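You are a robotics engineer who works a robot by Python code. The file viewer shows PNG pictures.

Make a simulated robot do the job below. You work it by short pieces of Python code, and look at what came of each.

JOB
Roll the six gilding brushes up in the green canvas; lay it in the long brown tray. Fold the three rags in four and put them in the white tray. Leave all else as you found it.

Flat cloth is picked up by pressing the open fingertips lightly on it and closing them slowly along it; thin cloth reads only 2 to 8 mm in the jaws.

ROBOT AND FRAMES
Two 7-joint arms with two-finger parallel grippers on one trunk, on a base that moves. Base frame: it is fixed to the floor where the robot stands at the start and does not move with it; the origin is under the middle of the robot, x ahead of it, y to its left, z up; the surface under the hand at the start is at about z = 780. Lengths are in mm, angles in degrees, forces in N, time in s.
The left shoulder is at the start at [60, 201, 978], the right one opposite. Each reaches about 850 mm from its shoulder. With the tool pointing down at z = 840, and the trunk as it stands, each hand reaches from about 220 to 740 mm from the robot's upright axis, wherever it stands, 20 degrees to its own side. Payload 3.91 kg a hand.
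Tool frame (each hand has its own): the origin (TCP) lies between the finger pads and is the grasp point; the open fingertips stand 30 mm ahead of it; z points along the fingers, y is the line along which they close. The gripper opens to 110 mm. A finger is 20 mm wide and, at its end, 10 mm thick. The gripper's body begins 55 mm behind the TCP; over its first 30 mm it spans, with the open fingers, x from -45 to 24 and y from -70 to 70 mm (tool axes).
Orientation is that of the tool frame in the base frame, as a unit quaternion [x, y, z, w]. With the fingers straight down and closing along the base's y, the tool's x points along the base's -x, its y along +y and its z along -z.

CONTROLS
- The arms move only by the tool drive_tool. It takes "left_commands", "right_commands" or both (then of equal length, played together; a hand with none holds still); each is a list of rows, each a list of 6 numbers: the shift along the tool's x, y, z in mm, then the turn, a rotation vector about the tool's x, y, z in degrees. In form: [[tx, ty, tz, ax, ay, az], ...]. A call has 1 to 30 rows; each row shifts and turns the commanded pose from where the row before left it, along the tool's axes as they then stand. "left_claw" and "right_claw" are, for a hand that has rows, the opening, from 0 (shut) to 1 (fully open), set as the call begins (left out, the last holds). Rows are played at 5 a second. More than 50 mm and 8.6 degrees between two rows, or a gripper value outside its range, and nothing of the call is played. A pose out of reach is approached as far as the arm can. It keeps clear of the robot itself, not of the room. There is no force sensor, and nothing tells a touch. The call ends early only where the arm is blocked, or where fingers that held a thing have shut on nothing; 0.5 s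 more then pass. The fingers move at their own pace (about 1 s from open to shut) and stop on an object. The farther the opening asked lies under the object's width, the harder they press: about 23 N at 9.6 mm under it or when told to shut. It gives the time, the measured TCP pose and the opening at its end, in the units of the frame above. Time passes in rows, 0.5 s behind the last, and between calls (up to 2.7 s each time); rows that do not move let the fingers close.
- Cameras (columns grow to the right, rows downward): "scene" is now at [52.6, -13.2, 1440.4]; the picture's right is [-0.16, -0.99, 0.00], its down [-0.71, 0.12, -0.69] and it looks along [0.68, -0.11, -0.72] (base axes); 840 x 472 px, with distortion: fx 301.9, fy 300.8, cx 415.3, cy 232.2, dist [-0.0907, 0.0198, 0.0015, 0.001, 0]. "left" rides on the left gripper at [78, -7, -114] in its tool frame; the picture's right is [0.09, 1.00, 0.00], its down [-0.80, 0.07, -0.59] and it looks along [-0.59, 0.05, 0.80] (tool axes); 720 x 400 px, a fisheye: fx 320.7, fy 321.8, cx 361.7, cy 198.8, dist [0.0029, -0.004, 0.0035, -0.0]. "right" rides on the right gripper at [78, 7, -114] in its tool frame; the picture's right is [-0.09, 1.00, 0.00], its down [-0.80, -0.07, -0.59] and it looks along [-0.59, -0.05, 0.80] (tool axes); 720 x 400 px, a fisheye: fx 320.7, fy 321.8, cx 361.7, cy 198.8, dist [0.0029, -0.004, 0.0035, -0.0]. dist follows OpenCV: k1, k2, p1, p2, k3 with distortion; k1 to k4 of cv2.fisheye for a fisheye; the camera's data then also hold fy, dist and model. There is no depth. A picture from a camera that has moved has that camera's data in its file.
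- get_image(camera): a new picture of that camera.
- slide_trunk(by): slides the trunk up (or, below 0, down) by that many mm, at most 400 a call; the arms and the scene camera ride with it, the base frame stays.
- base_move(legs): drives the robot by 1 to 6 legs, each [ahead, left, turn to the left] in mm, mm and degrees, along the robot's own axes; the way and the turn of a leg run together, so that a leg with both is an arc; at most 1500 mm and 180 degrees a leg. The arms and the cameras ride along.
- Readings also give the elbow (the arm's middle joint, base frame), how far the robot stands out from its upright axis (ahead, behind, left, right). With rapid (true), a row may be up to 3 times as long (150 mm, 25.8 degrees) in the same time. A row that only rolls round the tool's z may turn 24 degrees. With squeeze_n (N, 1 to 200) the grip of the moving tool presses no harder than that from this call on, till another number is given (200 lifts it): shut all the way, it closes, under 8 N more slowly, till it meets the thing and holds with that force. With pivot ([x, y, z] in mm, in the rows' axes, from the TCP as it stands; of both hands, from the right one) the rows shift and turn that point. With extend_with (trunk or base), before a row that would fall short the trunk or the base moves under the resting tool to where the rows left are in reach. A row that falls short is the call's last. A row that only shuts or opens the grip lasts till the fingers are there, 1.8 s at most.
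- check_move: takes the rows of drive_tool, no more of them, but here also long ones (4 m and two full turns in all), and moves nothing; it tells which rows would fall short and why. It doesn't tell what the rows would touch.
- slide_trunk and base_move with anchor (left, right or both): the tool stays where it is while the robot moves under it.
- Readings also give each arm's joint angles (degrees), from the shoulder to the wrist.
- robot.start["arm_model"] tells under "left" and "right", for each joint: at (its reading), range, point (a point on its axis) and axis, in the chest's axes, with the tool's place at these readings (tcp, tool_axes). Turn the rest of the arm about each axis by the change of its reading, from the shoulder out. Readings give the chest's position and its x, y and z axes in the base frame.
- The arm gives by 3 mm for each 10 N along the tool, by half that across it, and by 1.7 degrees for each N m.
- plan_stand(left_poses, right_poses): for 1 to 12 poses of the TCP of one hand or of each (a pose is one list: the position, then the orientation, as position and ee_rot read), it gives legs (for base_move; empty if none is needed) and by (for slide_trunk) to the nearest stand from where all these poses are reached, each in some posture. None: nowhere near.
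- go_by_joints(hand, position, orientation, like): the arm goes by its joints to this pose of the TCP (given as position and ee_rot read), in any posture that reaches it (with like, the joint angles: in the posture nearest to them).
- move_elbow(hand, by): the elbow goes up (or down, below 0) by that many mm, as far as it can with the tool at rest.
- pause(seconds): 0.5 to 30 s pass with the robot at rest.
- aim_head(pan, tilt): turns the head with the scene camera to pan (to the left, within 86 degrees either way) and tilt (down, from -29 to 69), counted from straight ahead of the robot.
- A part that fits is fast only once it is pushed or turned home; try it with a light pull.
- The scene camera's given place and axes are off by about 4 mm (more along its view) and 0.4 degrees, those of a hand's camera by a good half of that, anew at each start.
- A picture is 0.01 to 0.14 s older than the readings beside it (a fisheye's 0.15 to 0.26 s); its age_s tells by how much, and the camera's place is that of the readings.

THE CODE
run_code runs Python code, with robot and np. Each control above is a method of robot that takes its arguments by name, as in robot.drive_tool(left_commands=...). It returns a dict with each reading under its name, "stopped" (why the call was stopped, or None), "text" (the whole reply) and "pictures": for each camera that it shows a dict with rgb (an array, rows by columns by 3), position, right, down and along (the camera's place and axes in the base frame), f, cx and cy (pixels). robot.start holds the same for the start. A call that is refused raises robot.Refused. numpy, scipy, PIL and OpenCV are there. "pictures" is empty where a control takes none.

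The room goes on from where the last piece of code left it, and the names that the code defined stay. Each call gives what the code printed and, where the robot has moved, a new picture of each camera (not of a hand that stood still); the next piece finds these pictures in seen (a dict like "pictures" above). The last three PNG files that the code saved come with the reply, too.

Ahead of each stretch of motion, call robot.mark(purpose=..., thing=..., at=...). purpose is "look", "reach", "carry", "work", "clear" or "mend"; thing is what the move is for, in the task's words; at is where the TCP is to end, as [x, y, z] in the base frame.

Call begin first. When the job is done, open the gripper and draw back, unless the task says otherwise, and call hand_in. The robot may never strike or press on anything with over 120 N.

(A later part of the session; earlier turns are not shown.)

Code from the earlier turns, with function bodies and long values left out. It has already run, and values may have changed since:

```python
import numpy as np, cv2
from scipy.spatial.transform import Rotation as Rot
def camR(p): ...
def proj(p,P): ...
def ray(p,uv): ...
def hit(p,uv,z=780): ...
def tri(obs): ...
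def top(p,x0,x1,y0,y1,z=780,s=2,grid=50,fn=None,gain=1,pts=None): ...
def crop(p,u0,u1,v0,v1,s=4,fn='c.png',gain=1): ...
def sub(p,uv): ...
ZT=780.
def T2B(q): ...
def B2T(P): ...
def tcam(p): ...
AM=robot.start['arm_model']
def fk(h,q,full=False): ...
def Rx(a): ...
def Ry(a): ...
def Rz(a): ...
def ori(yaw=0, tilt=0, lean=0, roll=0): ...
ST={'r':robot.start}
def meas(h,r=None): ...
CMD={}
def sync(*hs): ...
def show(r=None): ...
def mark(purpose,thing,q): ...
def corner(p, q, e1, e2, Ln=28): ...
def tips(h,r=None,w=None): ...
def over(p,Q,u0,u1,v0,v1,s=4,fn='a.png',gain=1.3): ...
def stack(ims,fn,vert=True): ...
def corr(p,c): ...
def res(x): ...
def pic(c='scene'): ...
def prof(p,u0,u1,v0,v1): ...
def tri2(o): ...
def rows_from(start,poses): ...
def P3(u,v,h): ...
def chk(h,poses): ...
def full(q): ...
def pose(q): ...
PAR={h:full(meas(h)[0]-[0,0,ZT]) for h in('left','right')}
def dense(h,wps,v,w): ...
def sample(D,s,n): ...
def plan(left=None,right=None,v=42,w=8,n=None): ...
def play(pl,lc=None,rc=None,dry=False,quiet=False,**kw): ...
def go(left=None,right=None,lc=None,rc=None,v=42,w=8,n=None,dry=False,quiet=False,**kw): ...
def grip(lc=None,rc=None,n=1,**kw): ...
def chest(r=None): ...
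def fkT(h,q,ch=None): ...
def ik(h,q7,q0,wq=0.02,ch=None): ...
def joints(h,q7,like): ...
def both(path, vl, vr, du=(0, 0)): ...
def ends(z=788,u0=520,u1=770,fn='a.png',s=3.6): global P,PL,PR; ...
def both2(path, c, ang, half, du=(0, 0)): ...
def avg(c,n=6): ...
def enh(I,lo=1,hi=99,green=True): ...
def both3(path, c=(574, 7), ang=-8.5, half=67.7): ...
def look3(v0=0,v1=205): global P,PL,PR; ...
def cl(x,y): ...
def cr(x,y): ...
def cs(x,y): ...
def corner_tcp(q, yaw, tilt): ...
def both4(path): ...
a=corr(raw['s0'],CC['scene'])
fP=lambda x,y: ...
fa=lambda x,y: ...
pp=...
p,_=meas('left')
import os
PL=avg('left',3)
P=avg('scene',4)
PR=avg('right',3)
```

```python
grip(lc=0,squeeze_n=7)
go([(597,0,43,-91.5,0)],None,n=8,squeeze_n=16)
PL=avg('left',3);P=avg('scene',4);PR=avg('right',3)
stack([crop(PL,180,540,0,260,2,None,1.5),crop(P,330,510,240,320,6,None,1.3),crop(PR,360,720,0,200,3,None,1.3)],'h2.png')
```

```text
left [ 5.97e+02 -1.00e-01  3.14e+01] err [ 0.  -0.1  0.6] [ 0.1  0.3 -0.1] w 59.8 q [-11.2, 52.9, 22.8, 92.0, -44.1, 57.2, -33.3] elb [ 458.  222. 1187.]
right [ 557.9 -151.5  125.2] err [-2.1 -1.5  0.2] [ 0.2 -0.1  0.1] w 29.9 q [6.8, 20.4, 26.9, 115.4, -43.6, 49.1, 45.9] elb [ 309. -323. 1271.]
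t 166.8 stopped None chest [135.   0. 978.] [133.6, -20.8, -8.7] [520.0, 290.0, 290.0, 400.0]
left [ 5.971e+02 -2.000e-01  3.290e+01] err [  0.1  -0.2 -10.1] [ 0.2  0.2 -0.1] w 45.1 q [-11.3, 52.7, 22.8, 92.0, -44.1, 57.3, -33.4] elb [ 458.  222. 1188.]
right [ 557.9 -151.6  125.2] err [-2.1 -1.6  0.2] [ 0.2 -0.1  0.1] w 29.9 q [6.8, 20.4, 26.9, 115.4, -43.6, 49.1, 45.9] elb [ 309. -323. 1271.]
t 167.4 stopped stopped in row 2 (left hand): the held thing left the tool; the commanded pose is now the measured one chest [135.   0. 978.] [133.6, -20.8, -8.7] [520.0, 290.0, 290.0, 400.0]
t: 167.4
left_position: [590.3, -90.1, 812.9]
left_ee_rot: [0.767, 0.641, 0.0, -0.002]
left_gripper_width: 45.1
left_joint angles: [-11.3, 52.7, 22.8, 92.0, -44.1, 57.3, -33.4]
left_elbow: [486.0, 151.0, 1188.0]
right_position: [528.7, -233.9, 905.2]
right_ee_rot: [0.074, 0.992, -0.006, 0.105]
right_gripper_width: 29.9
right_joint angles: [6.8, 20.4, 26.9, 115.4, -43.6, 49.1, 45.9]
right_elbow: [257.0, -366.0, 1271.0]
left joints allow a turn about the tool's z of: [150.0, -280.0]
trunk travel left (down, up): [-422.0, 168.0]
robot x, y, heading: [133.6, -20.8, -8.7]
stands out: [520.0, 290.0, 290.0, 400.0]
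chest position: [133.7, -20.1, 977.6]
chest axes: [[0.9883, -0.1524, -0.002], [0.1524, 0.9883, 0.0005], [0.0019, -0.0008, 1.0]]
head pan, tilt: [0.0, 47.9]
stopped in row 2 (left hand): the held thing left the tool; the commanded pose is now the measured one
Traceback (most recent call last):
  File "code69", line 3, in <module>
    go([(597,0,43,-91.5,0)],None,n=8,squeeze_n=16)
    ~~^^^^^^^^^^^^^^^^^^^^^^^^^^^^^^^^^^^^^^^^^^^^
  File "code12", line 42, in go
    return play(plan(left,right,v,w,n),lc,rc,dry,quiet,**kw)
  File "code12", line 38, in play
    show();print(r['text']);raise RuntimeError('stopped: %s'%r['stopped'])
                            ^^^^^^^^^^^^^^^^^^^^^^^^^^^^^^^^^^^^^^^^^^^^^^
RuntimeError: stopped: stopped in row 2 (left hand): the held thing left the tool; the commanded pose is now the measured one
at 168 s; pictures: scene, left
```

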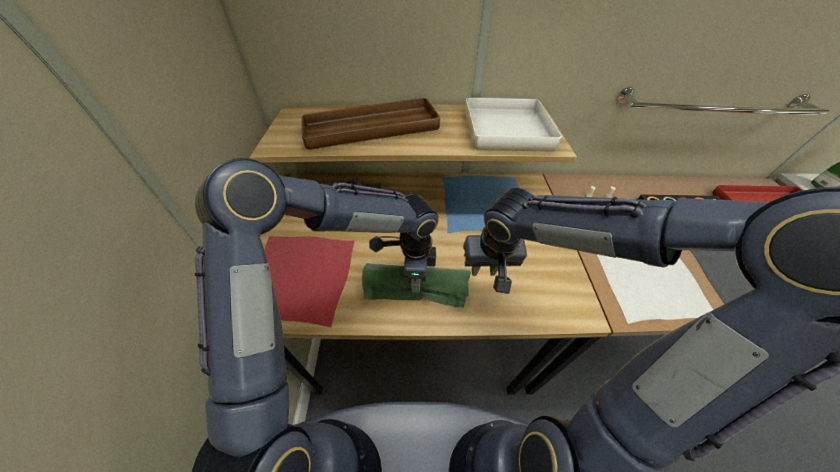

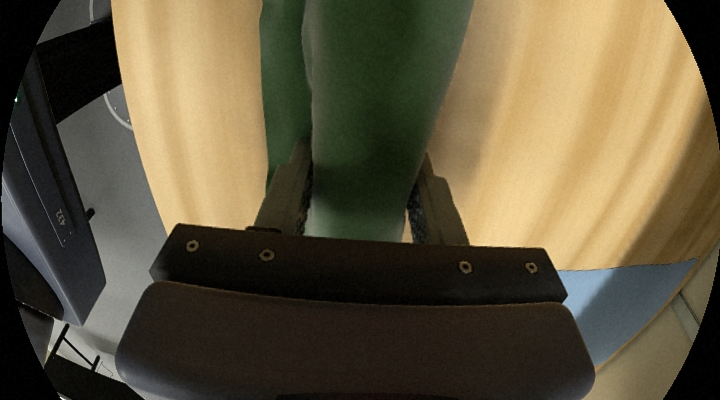

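```python
def resync(*hs):
    for h in hs:
        sync(h);p,_=meas(h);PAR[h][:3]=p-[0,0,ZT]
resync('left')
PL=avg('left',3);P=avg('scene',4);PR=avg('right',3)
stack([crop(PL,180,540,0,260,2,None,1.8),crop(P,330,510,240,320,6,None,1.3),crop(PR,360,720,0,200,3,None,1.3)],'h2.png')
r=robot.get_image(camera='left');print({k:v for k,v in r.items() if k not in('pictures','text')})
```

```text
{'stopped': None, 'taken': ''}
at 177 s; pictures: h2.png
```

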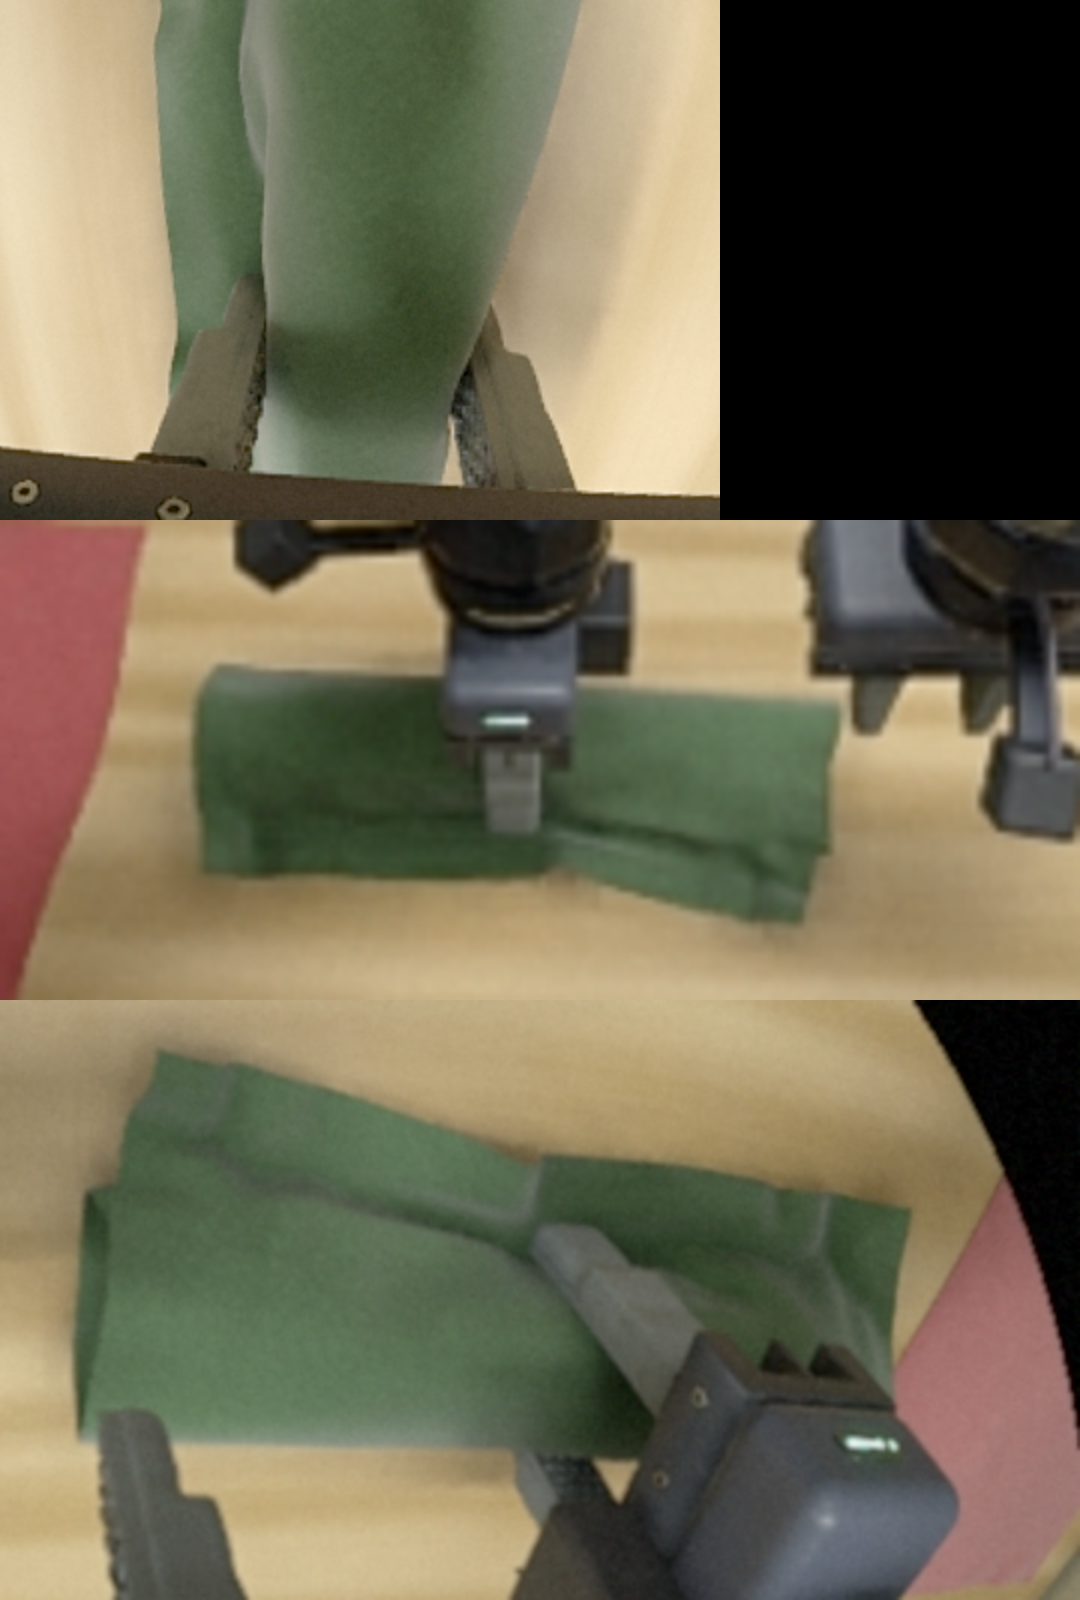

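```python
mark('carry','green canvas roll',(922,120,285))
try:
    go([(597,0,42,-91.5,0),(597,0,70,-91.5,0)],None,n=10)
except RuntimeError as e:
    resync('left')
PL=avg('left',2);P=avg('scene',2);PR=avg('right',2)
stack([crop(PL,180,540,0,260,2,None,1.8),crop(P,330,510,230,320,6,None,1.3),crop(PR,360,720,0,220,3,None,1.3)],'h2.png')
```

```text
left [5.965e+02 3.000e-01 7.060e+01] err [-0.5  0.3  0.6] [ 0.2 -0.2 -0.1] w 43.4 q [-11.8, 48.8, 24.6, 91.2, -41.6, 61.6, -34.9] elb [ 443.  229. 1205.]
right [ 557.9 -151.6  125.2] err [-2.1 -1.6  0.2] [ 0.2 -0.1  0.1] w 29.9 q [6.8, 20.4, 26.9, 115.4, -43.6, 49.1, 45.9] elb [ 309. -323. 1271.]
t 179.1 stopped None chest [135.   0. 978.] [133.6, -20.8, -8.7] [520.0, 290.0, 300.0, 400.0]
at 180 s; pictures: scene, left, h2.png
```

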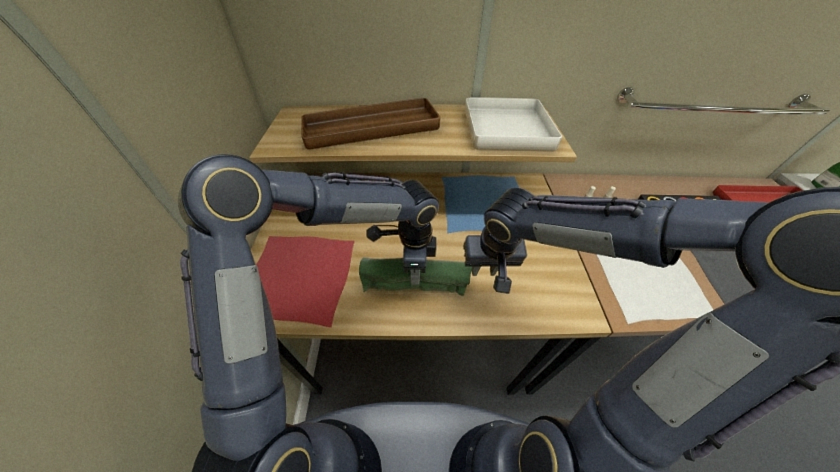

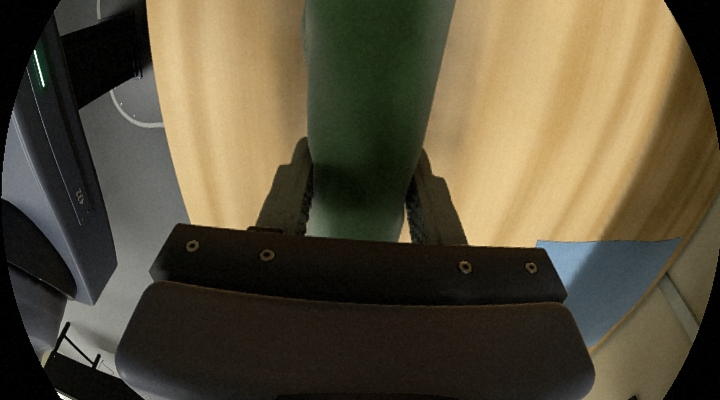

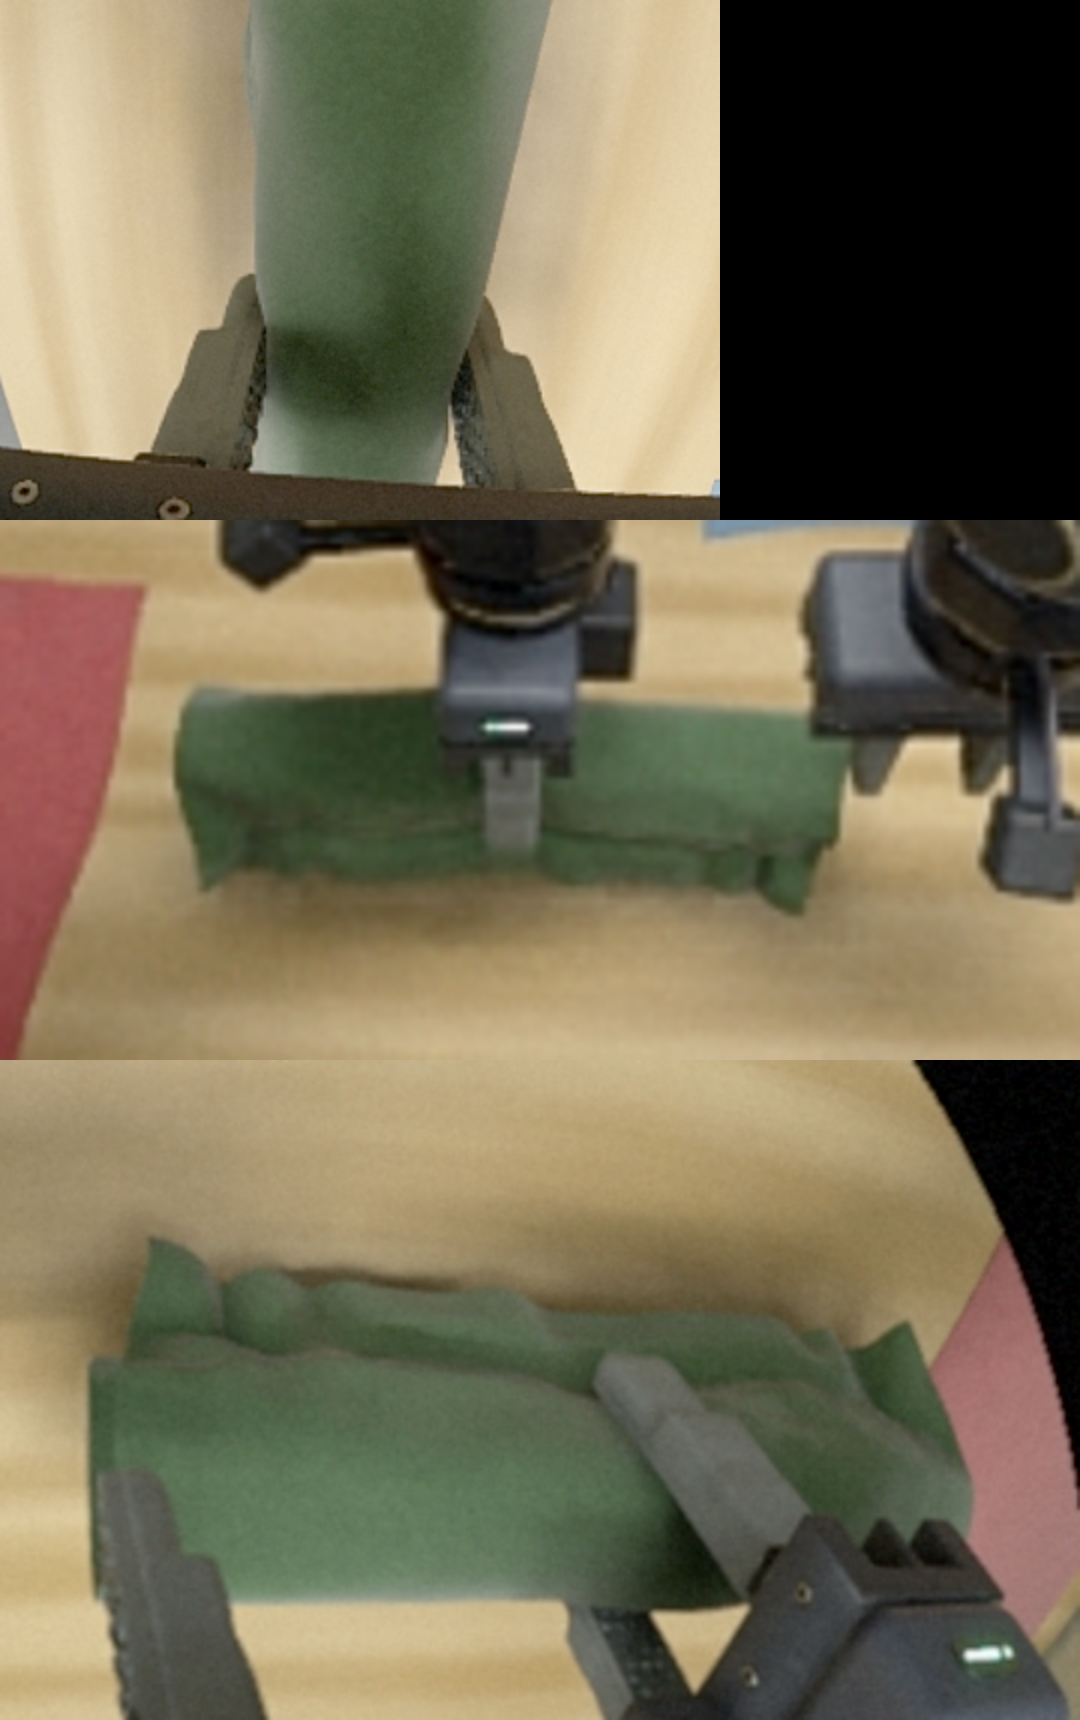

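```python
print(AM['left']['range'])
def rode(r):
    # after the trunk or base has moved: take over the measured poses
    ST['r']=r
    for h in('left','right'):
        p,R=meas(h);q=PAR[h].copy();q[:3]=p-[0,0,ZT]
        d=Rot.from_matrix(R@ori(*q[3:7]).T).as_rotvec();q[3]+=np.degrees(d[2])
        PAR[h]=q;CMD[h]=(p,R)
    show()
mark('carry','green canvas roll',(922,120,285))
rode(robot.slide_trunk(by=150))
rode(robot.base_move(legs=[[90,0,0]]))
P2=avg('scene',3)
crop(P2,250,610,90,330,4,'c.png',1.3)
```

```text
[[-129.0, 129.0], [-84.0, 118.0], [-147.0, 147.0], [2.0, 152.0], [-164.0, 164.0], [-115.0, 115.0], [-172.0, 172.0]]
left [5.970e+02 3.000e-01 2.197e+02] err [0. 0. 0.] [0. 0. 0.] w 43.4 q [-11.5, 49.0, 24.9, 91.1, -41.8, 61.7, -34.8] elb [ 444.  229. 1354.]
right [ 558.1 -152.   274.8] err [0. 0. 0.] [0. 0. 0.] w 29.9 q [6.9, 20.4, 27.0, 115.4, -43.7, 49.1, 45.9] elb [ 309. -323. 1421.]
t 182.4 stopped None chest [ 136.    0. 1128.] [133.6, -20.8, -8.7] [520.0, 290.0, 300.0, 400.0]
left [687.6  -1.4 220.2] err [0. 0. 0.] [0. 0. 0.] w 43.4 q [-11.6, 48.9, 24.9, 91.2, -41.8, 61.8, -34.7] elb [ 535.  229. 1354.]
right [ 648.3 -152.9  275.4] err [0. 0. 0.] [0. 0. 0.] w 29.9 q [6.9, 20.3, 27.0, 115.5, -43.6, 49.2, 45.9] elb [ 399. -324. 1421.]
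t 186.3 stopped None chest [ 226.   -0. 1128.] [219.4, -36.1, -8.9] [520.0, 290.0, 300.0, 400.0]
at 188 s; pictures: scene, right, left, c.png
```

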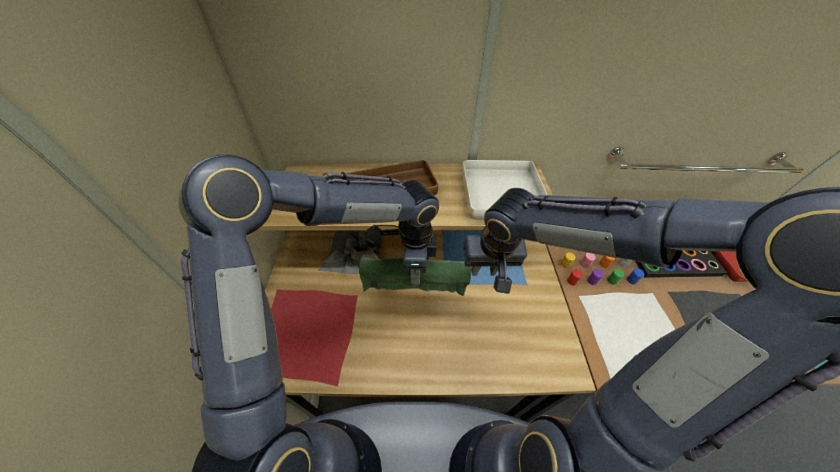

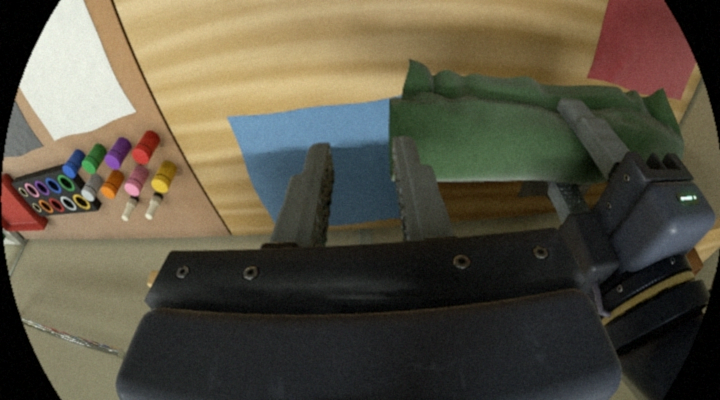

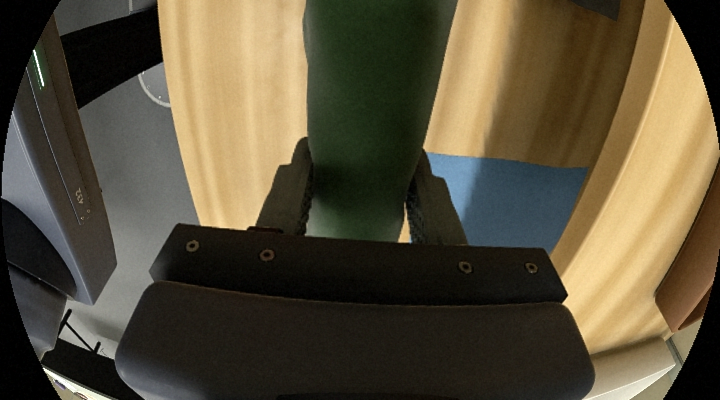

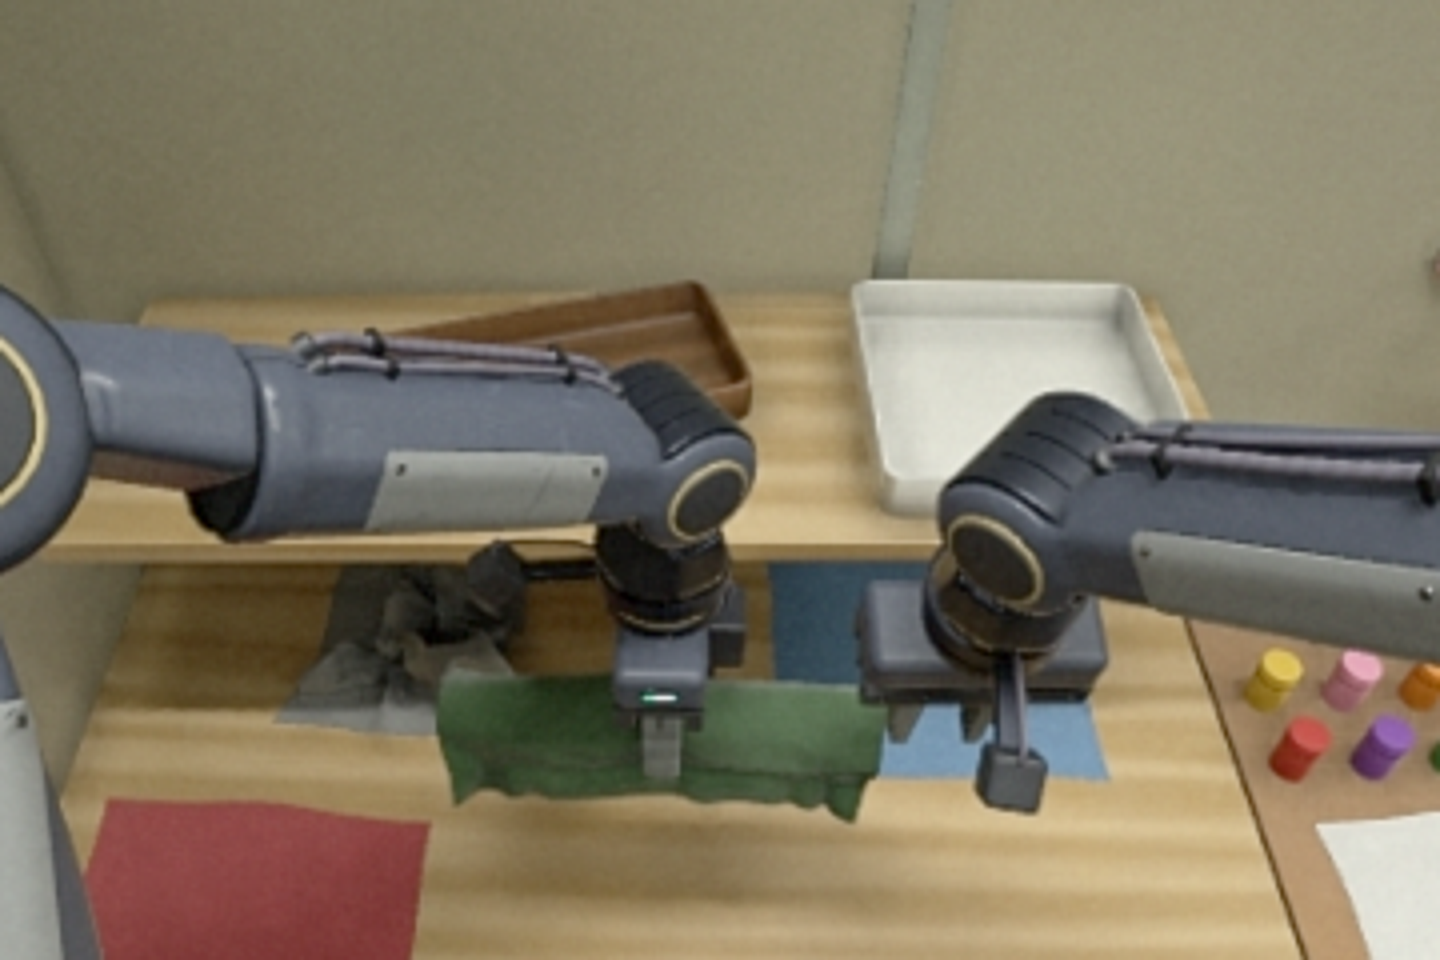

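```python
f2=lambda x,y:(250+x/4-0.375,90+y/4-0.375)
for k,q in dict(bFR=(702,283),bNR=(750,380),wFL=(855,283),wFR=(1132,286),wNL=(884,474),wbNL=(888,514)).items():
    X,e=tri([(P,fP(*pp[k][0])),(a,fa(*pp[k][1])),(P2,f2(*q))]);print(k,X.round(),e)
stack([top(P,780,1080,-400,360,z=1063,s=1.6,grid=50,gain=1.5),top(P2,780,1080,-400,360,z=1063,s=1.6,grid=50,gain=1.5)],'c.png')
wp=[(695,25,300,-89,0,2),(745,60,365,-84,0,8),(850,100,378,-78,0,15),(915,118,360,-74,0,18)]
go(wp,None,dry=True)
```

```text
bFR [1022.  -28. 1064.] [array([0.2, 0. ]), array([ 0.5, -0.1]), array([-0.7,  0. ])]
bNR [ 917.  -61. 1059.] [array([0. , 0.5]), array([-0.2, -0.4]), array([ 0.2, -0.1])]
wFL [1016. -142. 1069.] [array([ 0.1, -0.1]), array([0.1, 0.1]), array([-0.2,  0. ])]
wFR [1012. -345. 1072.] [array([-0.,  0.]), array([ 0.6, -0.2]), array([-0.6,  0.1])]
wNL [ 817. -141. 1066.] [array([-0.3,  0.3]), array([-0.5, -0.2]), array([ 0.9, -0.1])]
wbNL [ 818. -147. 1029.] [array([-0.2, -0.1]), array([0.1, 0.1]), array([0.1, 0. ])]
10 rows: every row is in reach
at 188 s; pictures: scene, c.png
```

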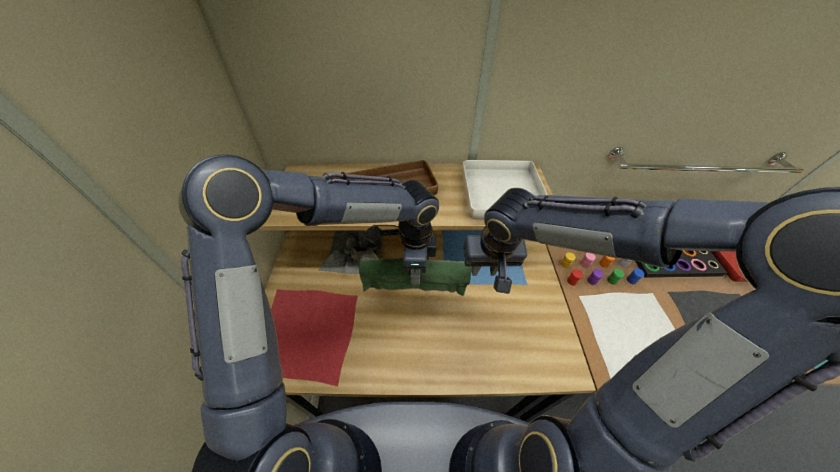

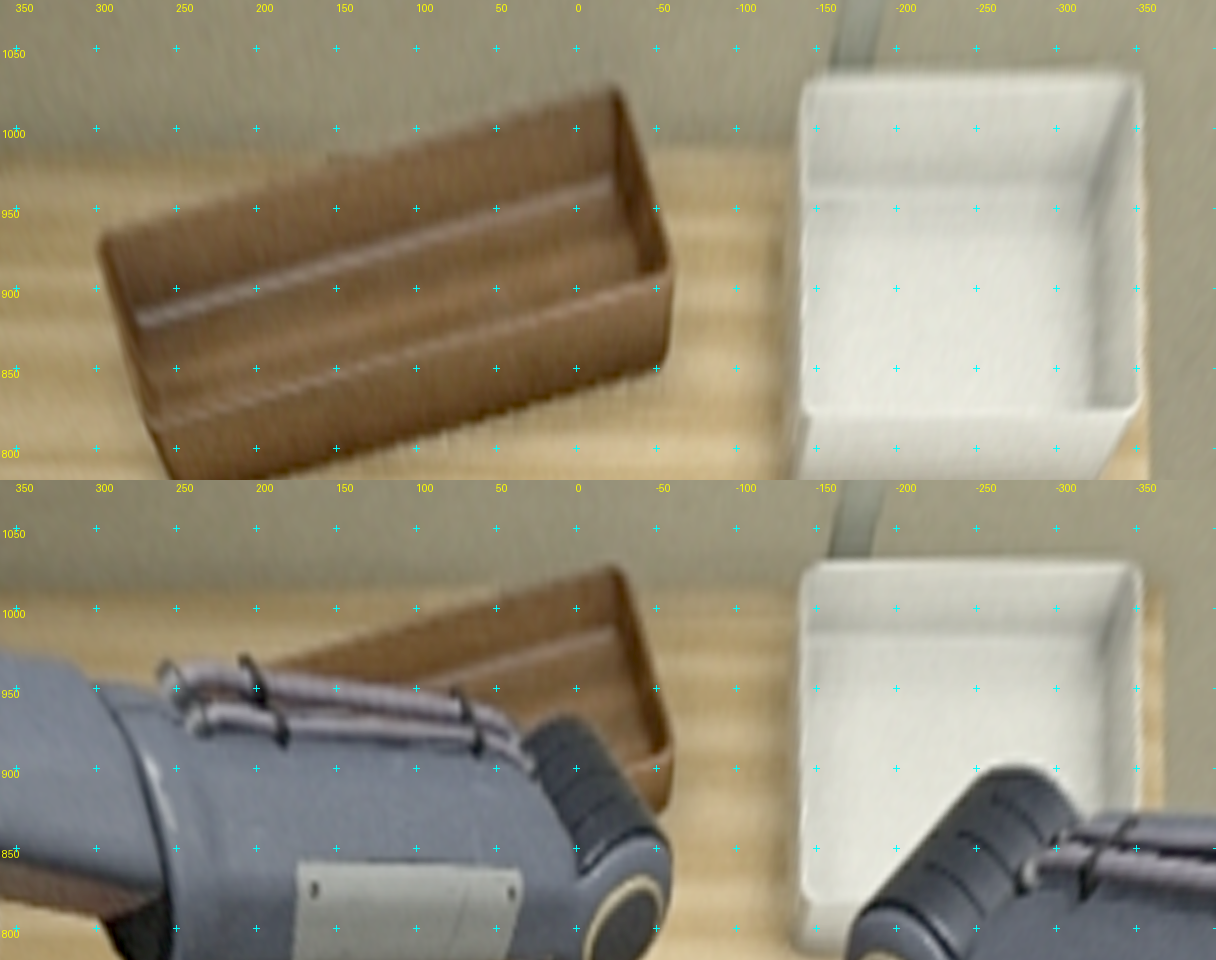

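```python
wp=[(700,45,285,-88,0,2),(745,82,358,-83,0,8),(850,108,374,-77,0,15),(922,120,345,-74,0,18)]
go(wp,None,v=26,w=5)
PL=avg('left',2);P3_=avg('scene',2)
stack([crop(PL,0,720,0,400,1.6,None,1.5),crop(P3_,290,480,130,240,6,None,1.3)],'h2.png')
```

```text
left [922.2 120.  345. ] err [0.2 0.  0. ] [-0.1  0.1 -0.1] w 43.4 q [-9.4, 58.3, 18.2, 38.5, -45.1, 77.7, -51.7] elb [ 569.  217. 1311.]
right [ 648.5 -152.7  275.3] err [ 0.2  0.2 -0.1] [0. 0. 0.] w 29.9 q [6.9, 20.2, 27.0, 115.5, -43.6, 49.1, 45.9] elb [ 399. -324. 1421.]
t 191.4 stopped None chest [ 227.    0. 1128.] [219.3, -36.1, -8.9] [740.0, 290.0, 300.0, 400.0]
at 194 s; pictures: scene, left, h2.png
```

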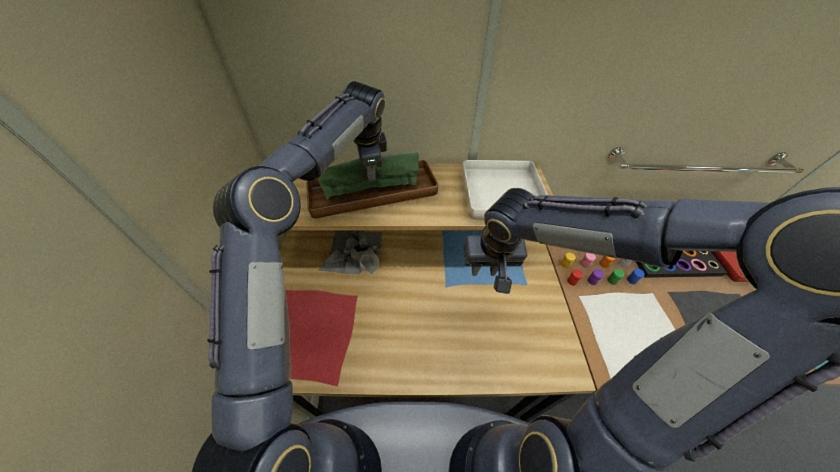

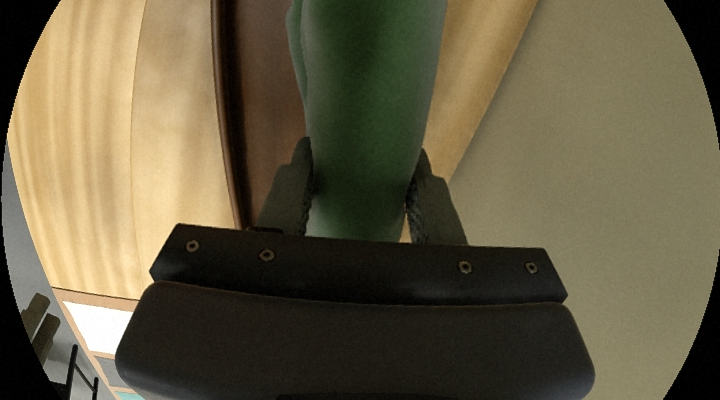

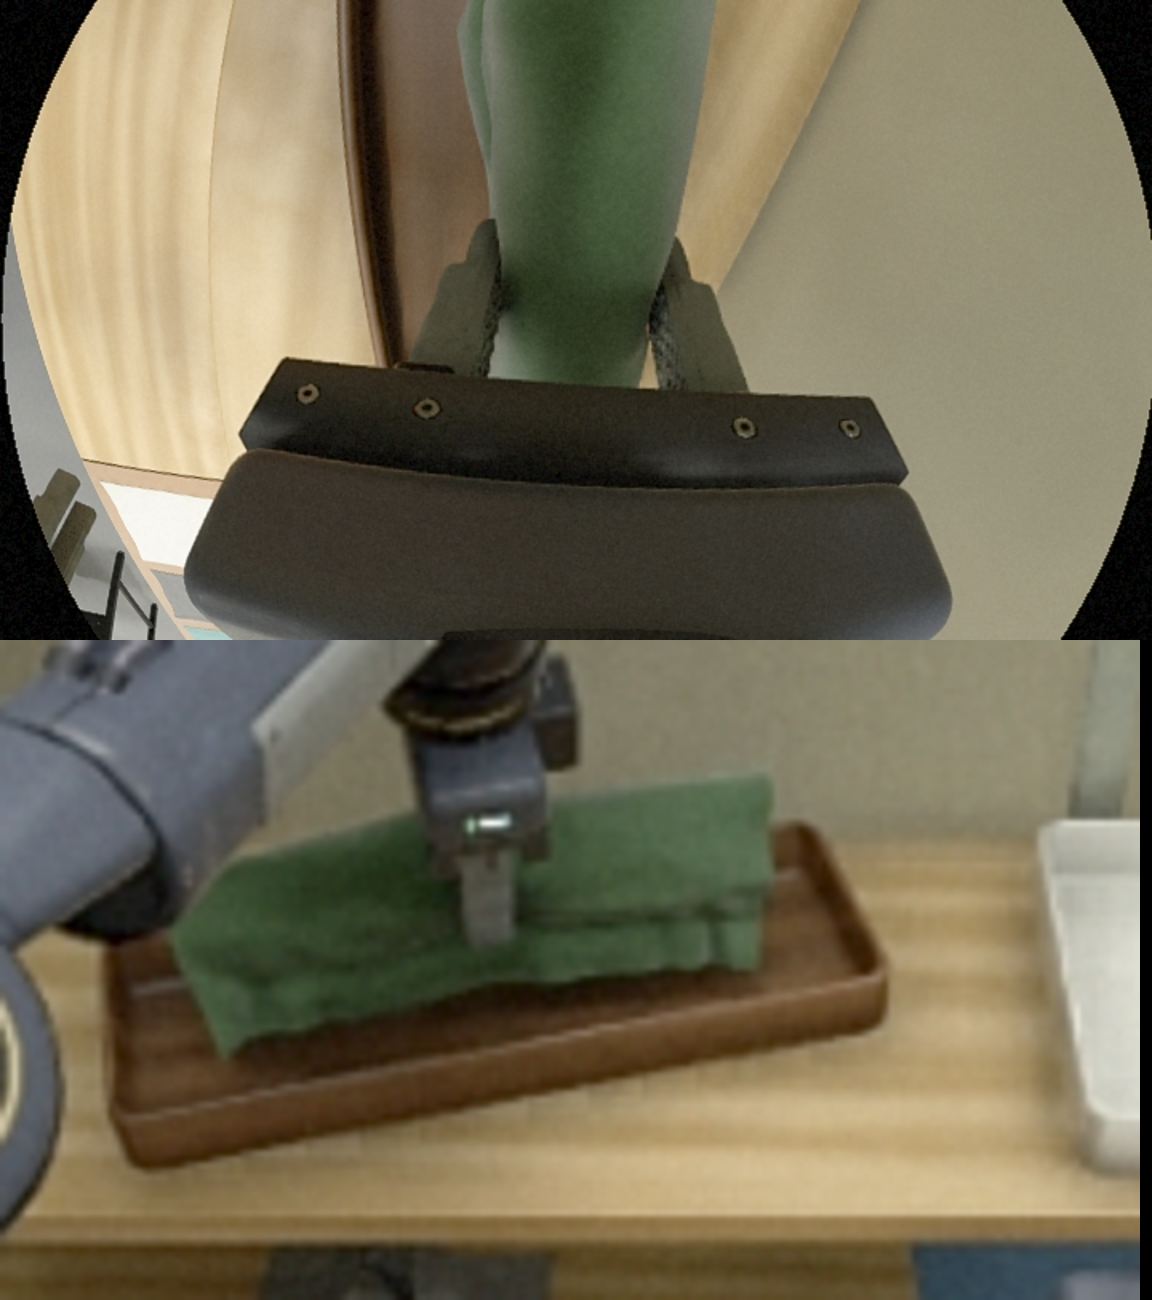

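```python
stack([top(PL,790,1010,-80,320,z=1062,s=2.6,grid=20,gain=1.6),top(P3_,790,1050,-80,320,z=1062,s=2.6,grid=20,gain=1.6)],'h2.png')
print(PL['position'])
f6=lambda x,y:(290+x/6-0.42,130+(y-640)/6-0.42)
# flap edge points on the vertical plane through the near pad
an=np.radians(16);nn=np.array([np.cos(an),np.sin(an),0]);tt=np.array([-np.sin(an),np.cos(an),0]);c0=np.array([921,119,0])
tip=pose(PAR['left']);print('tips',[( ((tip[0]+tip[1]@[0,y,30])-c0)@nn,(tip[0]+tip[1]@[0,y,30])[2]) for y in(-32,-22,22,32)])
for q in [(228,1057),(340,1020),(490,985),(620,978),(755,968),(490,945)]:
    d=ray(P3_,f6(*q))[0];o=P3_['position']
    for n_ in(-10,-20):
        s=(n_-(o-c0)@nn)/(d@nn);X=o+s*d;print(q,n_,round((X-c0)@tt),X[2].round(),end=' | ')
    print()
```

```text
[ 861.08705738  185.25213594 1232.59509191]
tips [(np.float64(-19.926399638441218), np.float64(1086.5797606911472)), (np.float64(-10.415834475489584), np.float64(1089.6699306348964)), (np.float64(31.43065224149715), np.float64(1103.2666783873942)), (np.float64(40.94121740444867), np.float64(1106.3568483311437))]
(228, 1057) -10 124 1042.0 | (228, 1057) -20 123 1050.0 | 
(340, 1020) -10 72 1051.0 | (340, 1020) -20 72 1059.0 | 
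(490, 985) -10 3 1055.0 | (490, 985) -20 4 1063.0 | 
(620, 978) -10 -57 1045.0 | (620, 978) -20 -55 1054.0 | 
(755, 968) -10 -122 1036.0 | (755, 968) -20 -120 1045.0 | 
(490, 945) -10 0 1078.0 | (490, 945) -20 1 1086.0 |
at 194 s; pictures: h2.png
```

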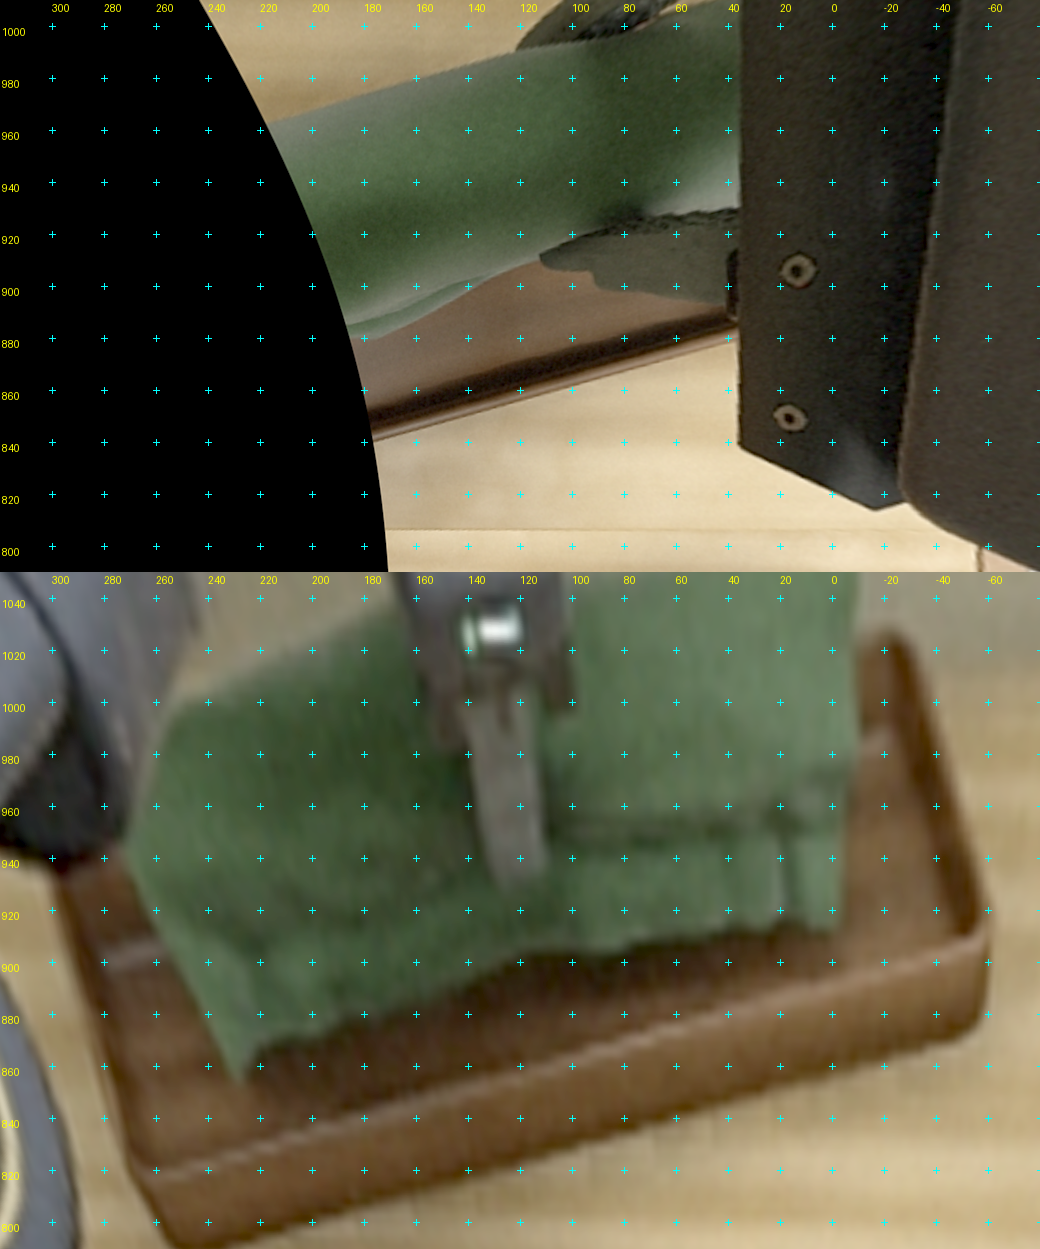

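```python
def traytip(n_,z,lean=18,wd=43.4,t=0,yaw=-74.3):
    R=ori(yaw,0,lean);p=c0+n_*nn+t*tt+[0,0,z]-R@[0,-(wd/2+10),30]
    return (p[0],p[1],p[2]-ZT,yaw,0,lean)
wp=[traytip(*q) for q in [(-4,1084),(5,1073),(-6,1060),(-17,1049),(-25,1040),(-29,1035.5)]]
print(np.round(wp,1))
go(wp,None,v=8)
PL=avg('left',2);P3_=avg('scene',2)
stack([crop(PL,0,720,0,400,1.6,None,1.5),crop(P3_,290,480,130,240,6,None,1.3)],'h2.png')
```

```text
[[937.3 123.5 342.3 -74.3   0.   18. ]
 [945.9 126.  331.3 -74.3   0.   18. ]
 [935.3 123.  318.3 -74.3   0.   18. ]
 [924.8 120.  307.3 -74.3   0.   18. ]
 [917.1 117.8 298.3 -74.3   0.   18. ]
 [913.2 116.7 293.8 -74.3   0.   18. ]]
left [913.6 117.2 293.4] err [ 0.3  0.5 -0.4] [-0.1  0.1  0.2] w 43.4 q [-6.5, 57.9, 18.9, 48.9, -47.6, 69.7, -46.1] elb [ 570.  231. 1308.]
right [ 648.7 -152.7  275.3] err [ 0.4  0.3 -0.1] [-0.   0.1 -0. ] w 29.9 q [6.9, 20.3, 27.0, 115.5, -43.7, 49.1, 45.9] elb [ 399. -324. 1421.]
t 200.2 stopped None chest [ 227.    0. 1128.] [219.3, -36.1, -8.9] [730.0, 290.0, 310.0, 400.0]
at 203 s; pictures: scene, left, h2.png
```

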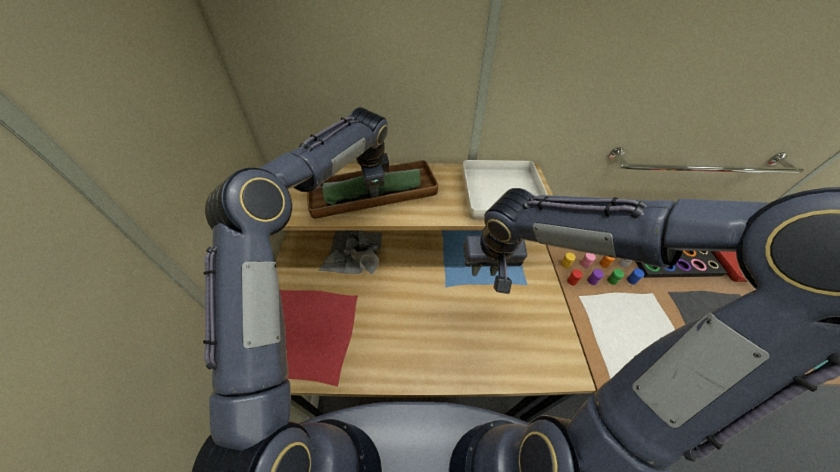

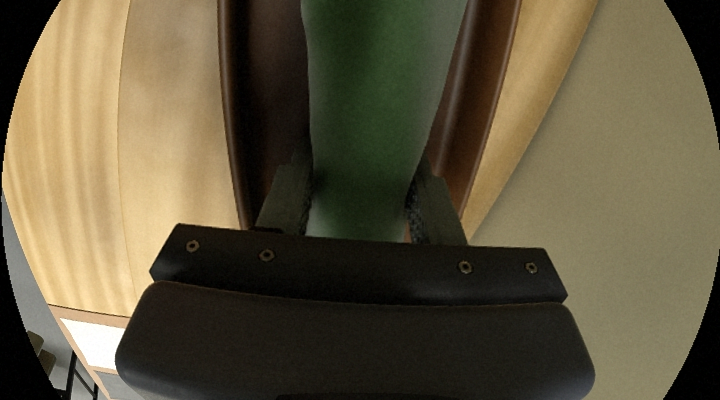

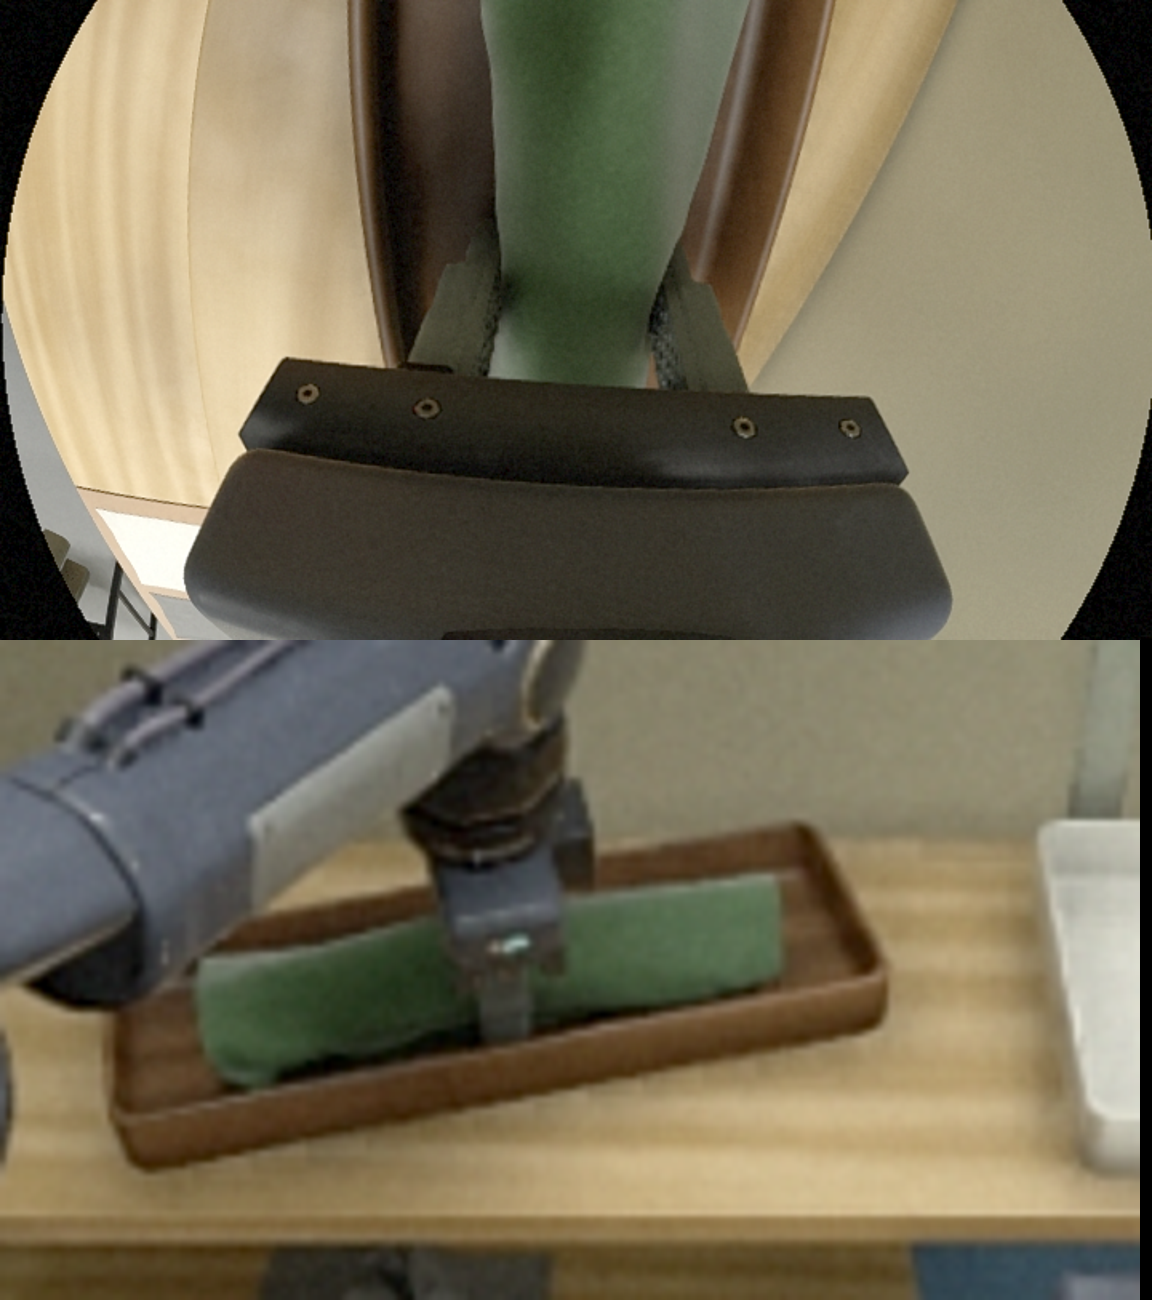

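```python
mark('clear','green canvas roll',(895,112,375))
go([traytip(-39,1032.5,17,66)],None,lc=66,n=3,quiet=True)
go([traytip(-42,1038,11,72),traytip(-46,1052,8,78),traytip(-52,1075,8,80),traytip(-60,1110,8,80)],None,lc=78,v=14,w=4)
PL=avg('left',2);P3_=avg('scene',3)
stack([crop(PL,0,720,0,400,1.6,None,1.5),crop(P3_,290,480,130,240,6,None,1.3)],'h2.png')
```

```text
left [906.9 115.1 366.2] err [-0.1  0.3 -0.5] [ 0.1 -0.2 -0.2] w 78.0 q [-11.7, 64.1, 20.5, 21.5, -42.2, 94.6, -58.7] elb [ 583.  193. 1288.]
right [ 648.6 -152.8  275.3] err [ 0.3  0.1 -0.1] [-0.   0.1 -0. ] w 29.9 q [6.9, 20.3, 27.0, 115.5, -43.7, 49.1, 45.9] elb [ 399. -324. 1421.]
t 207.1 stopped None chest [ 227.    0. 1128.] [219.3, -36.1, -8.9] [740.0, 290.0, 290.0, 400.0]
at 207 s; pictures: scene, left, h2.png
```

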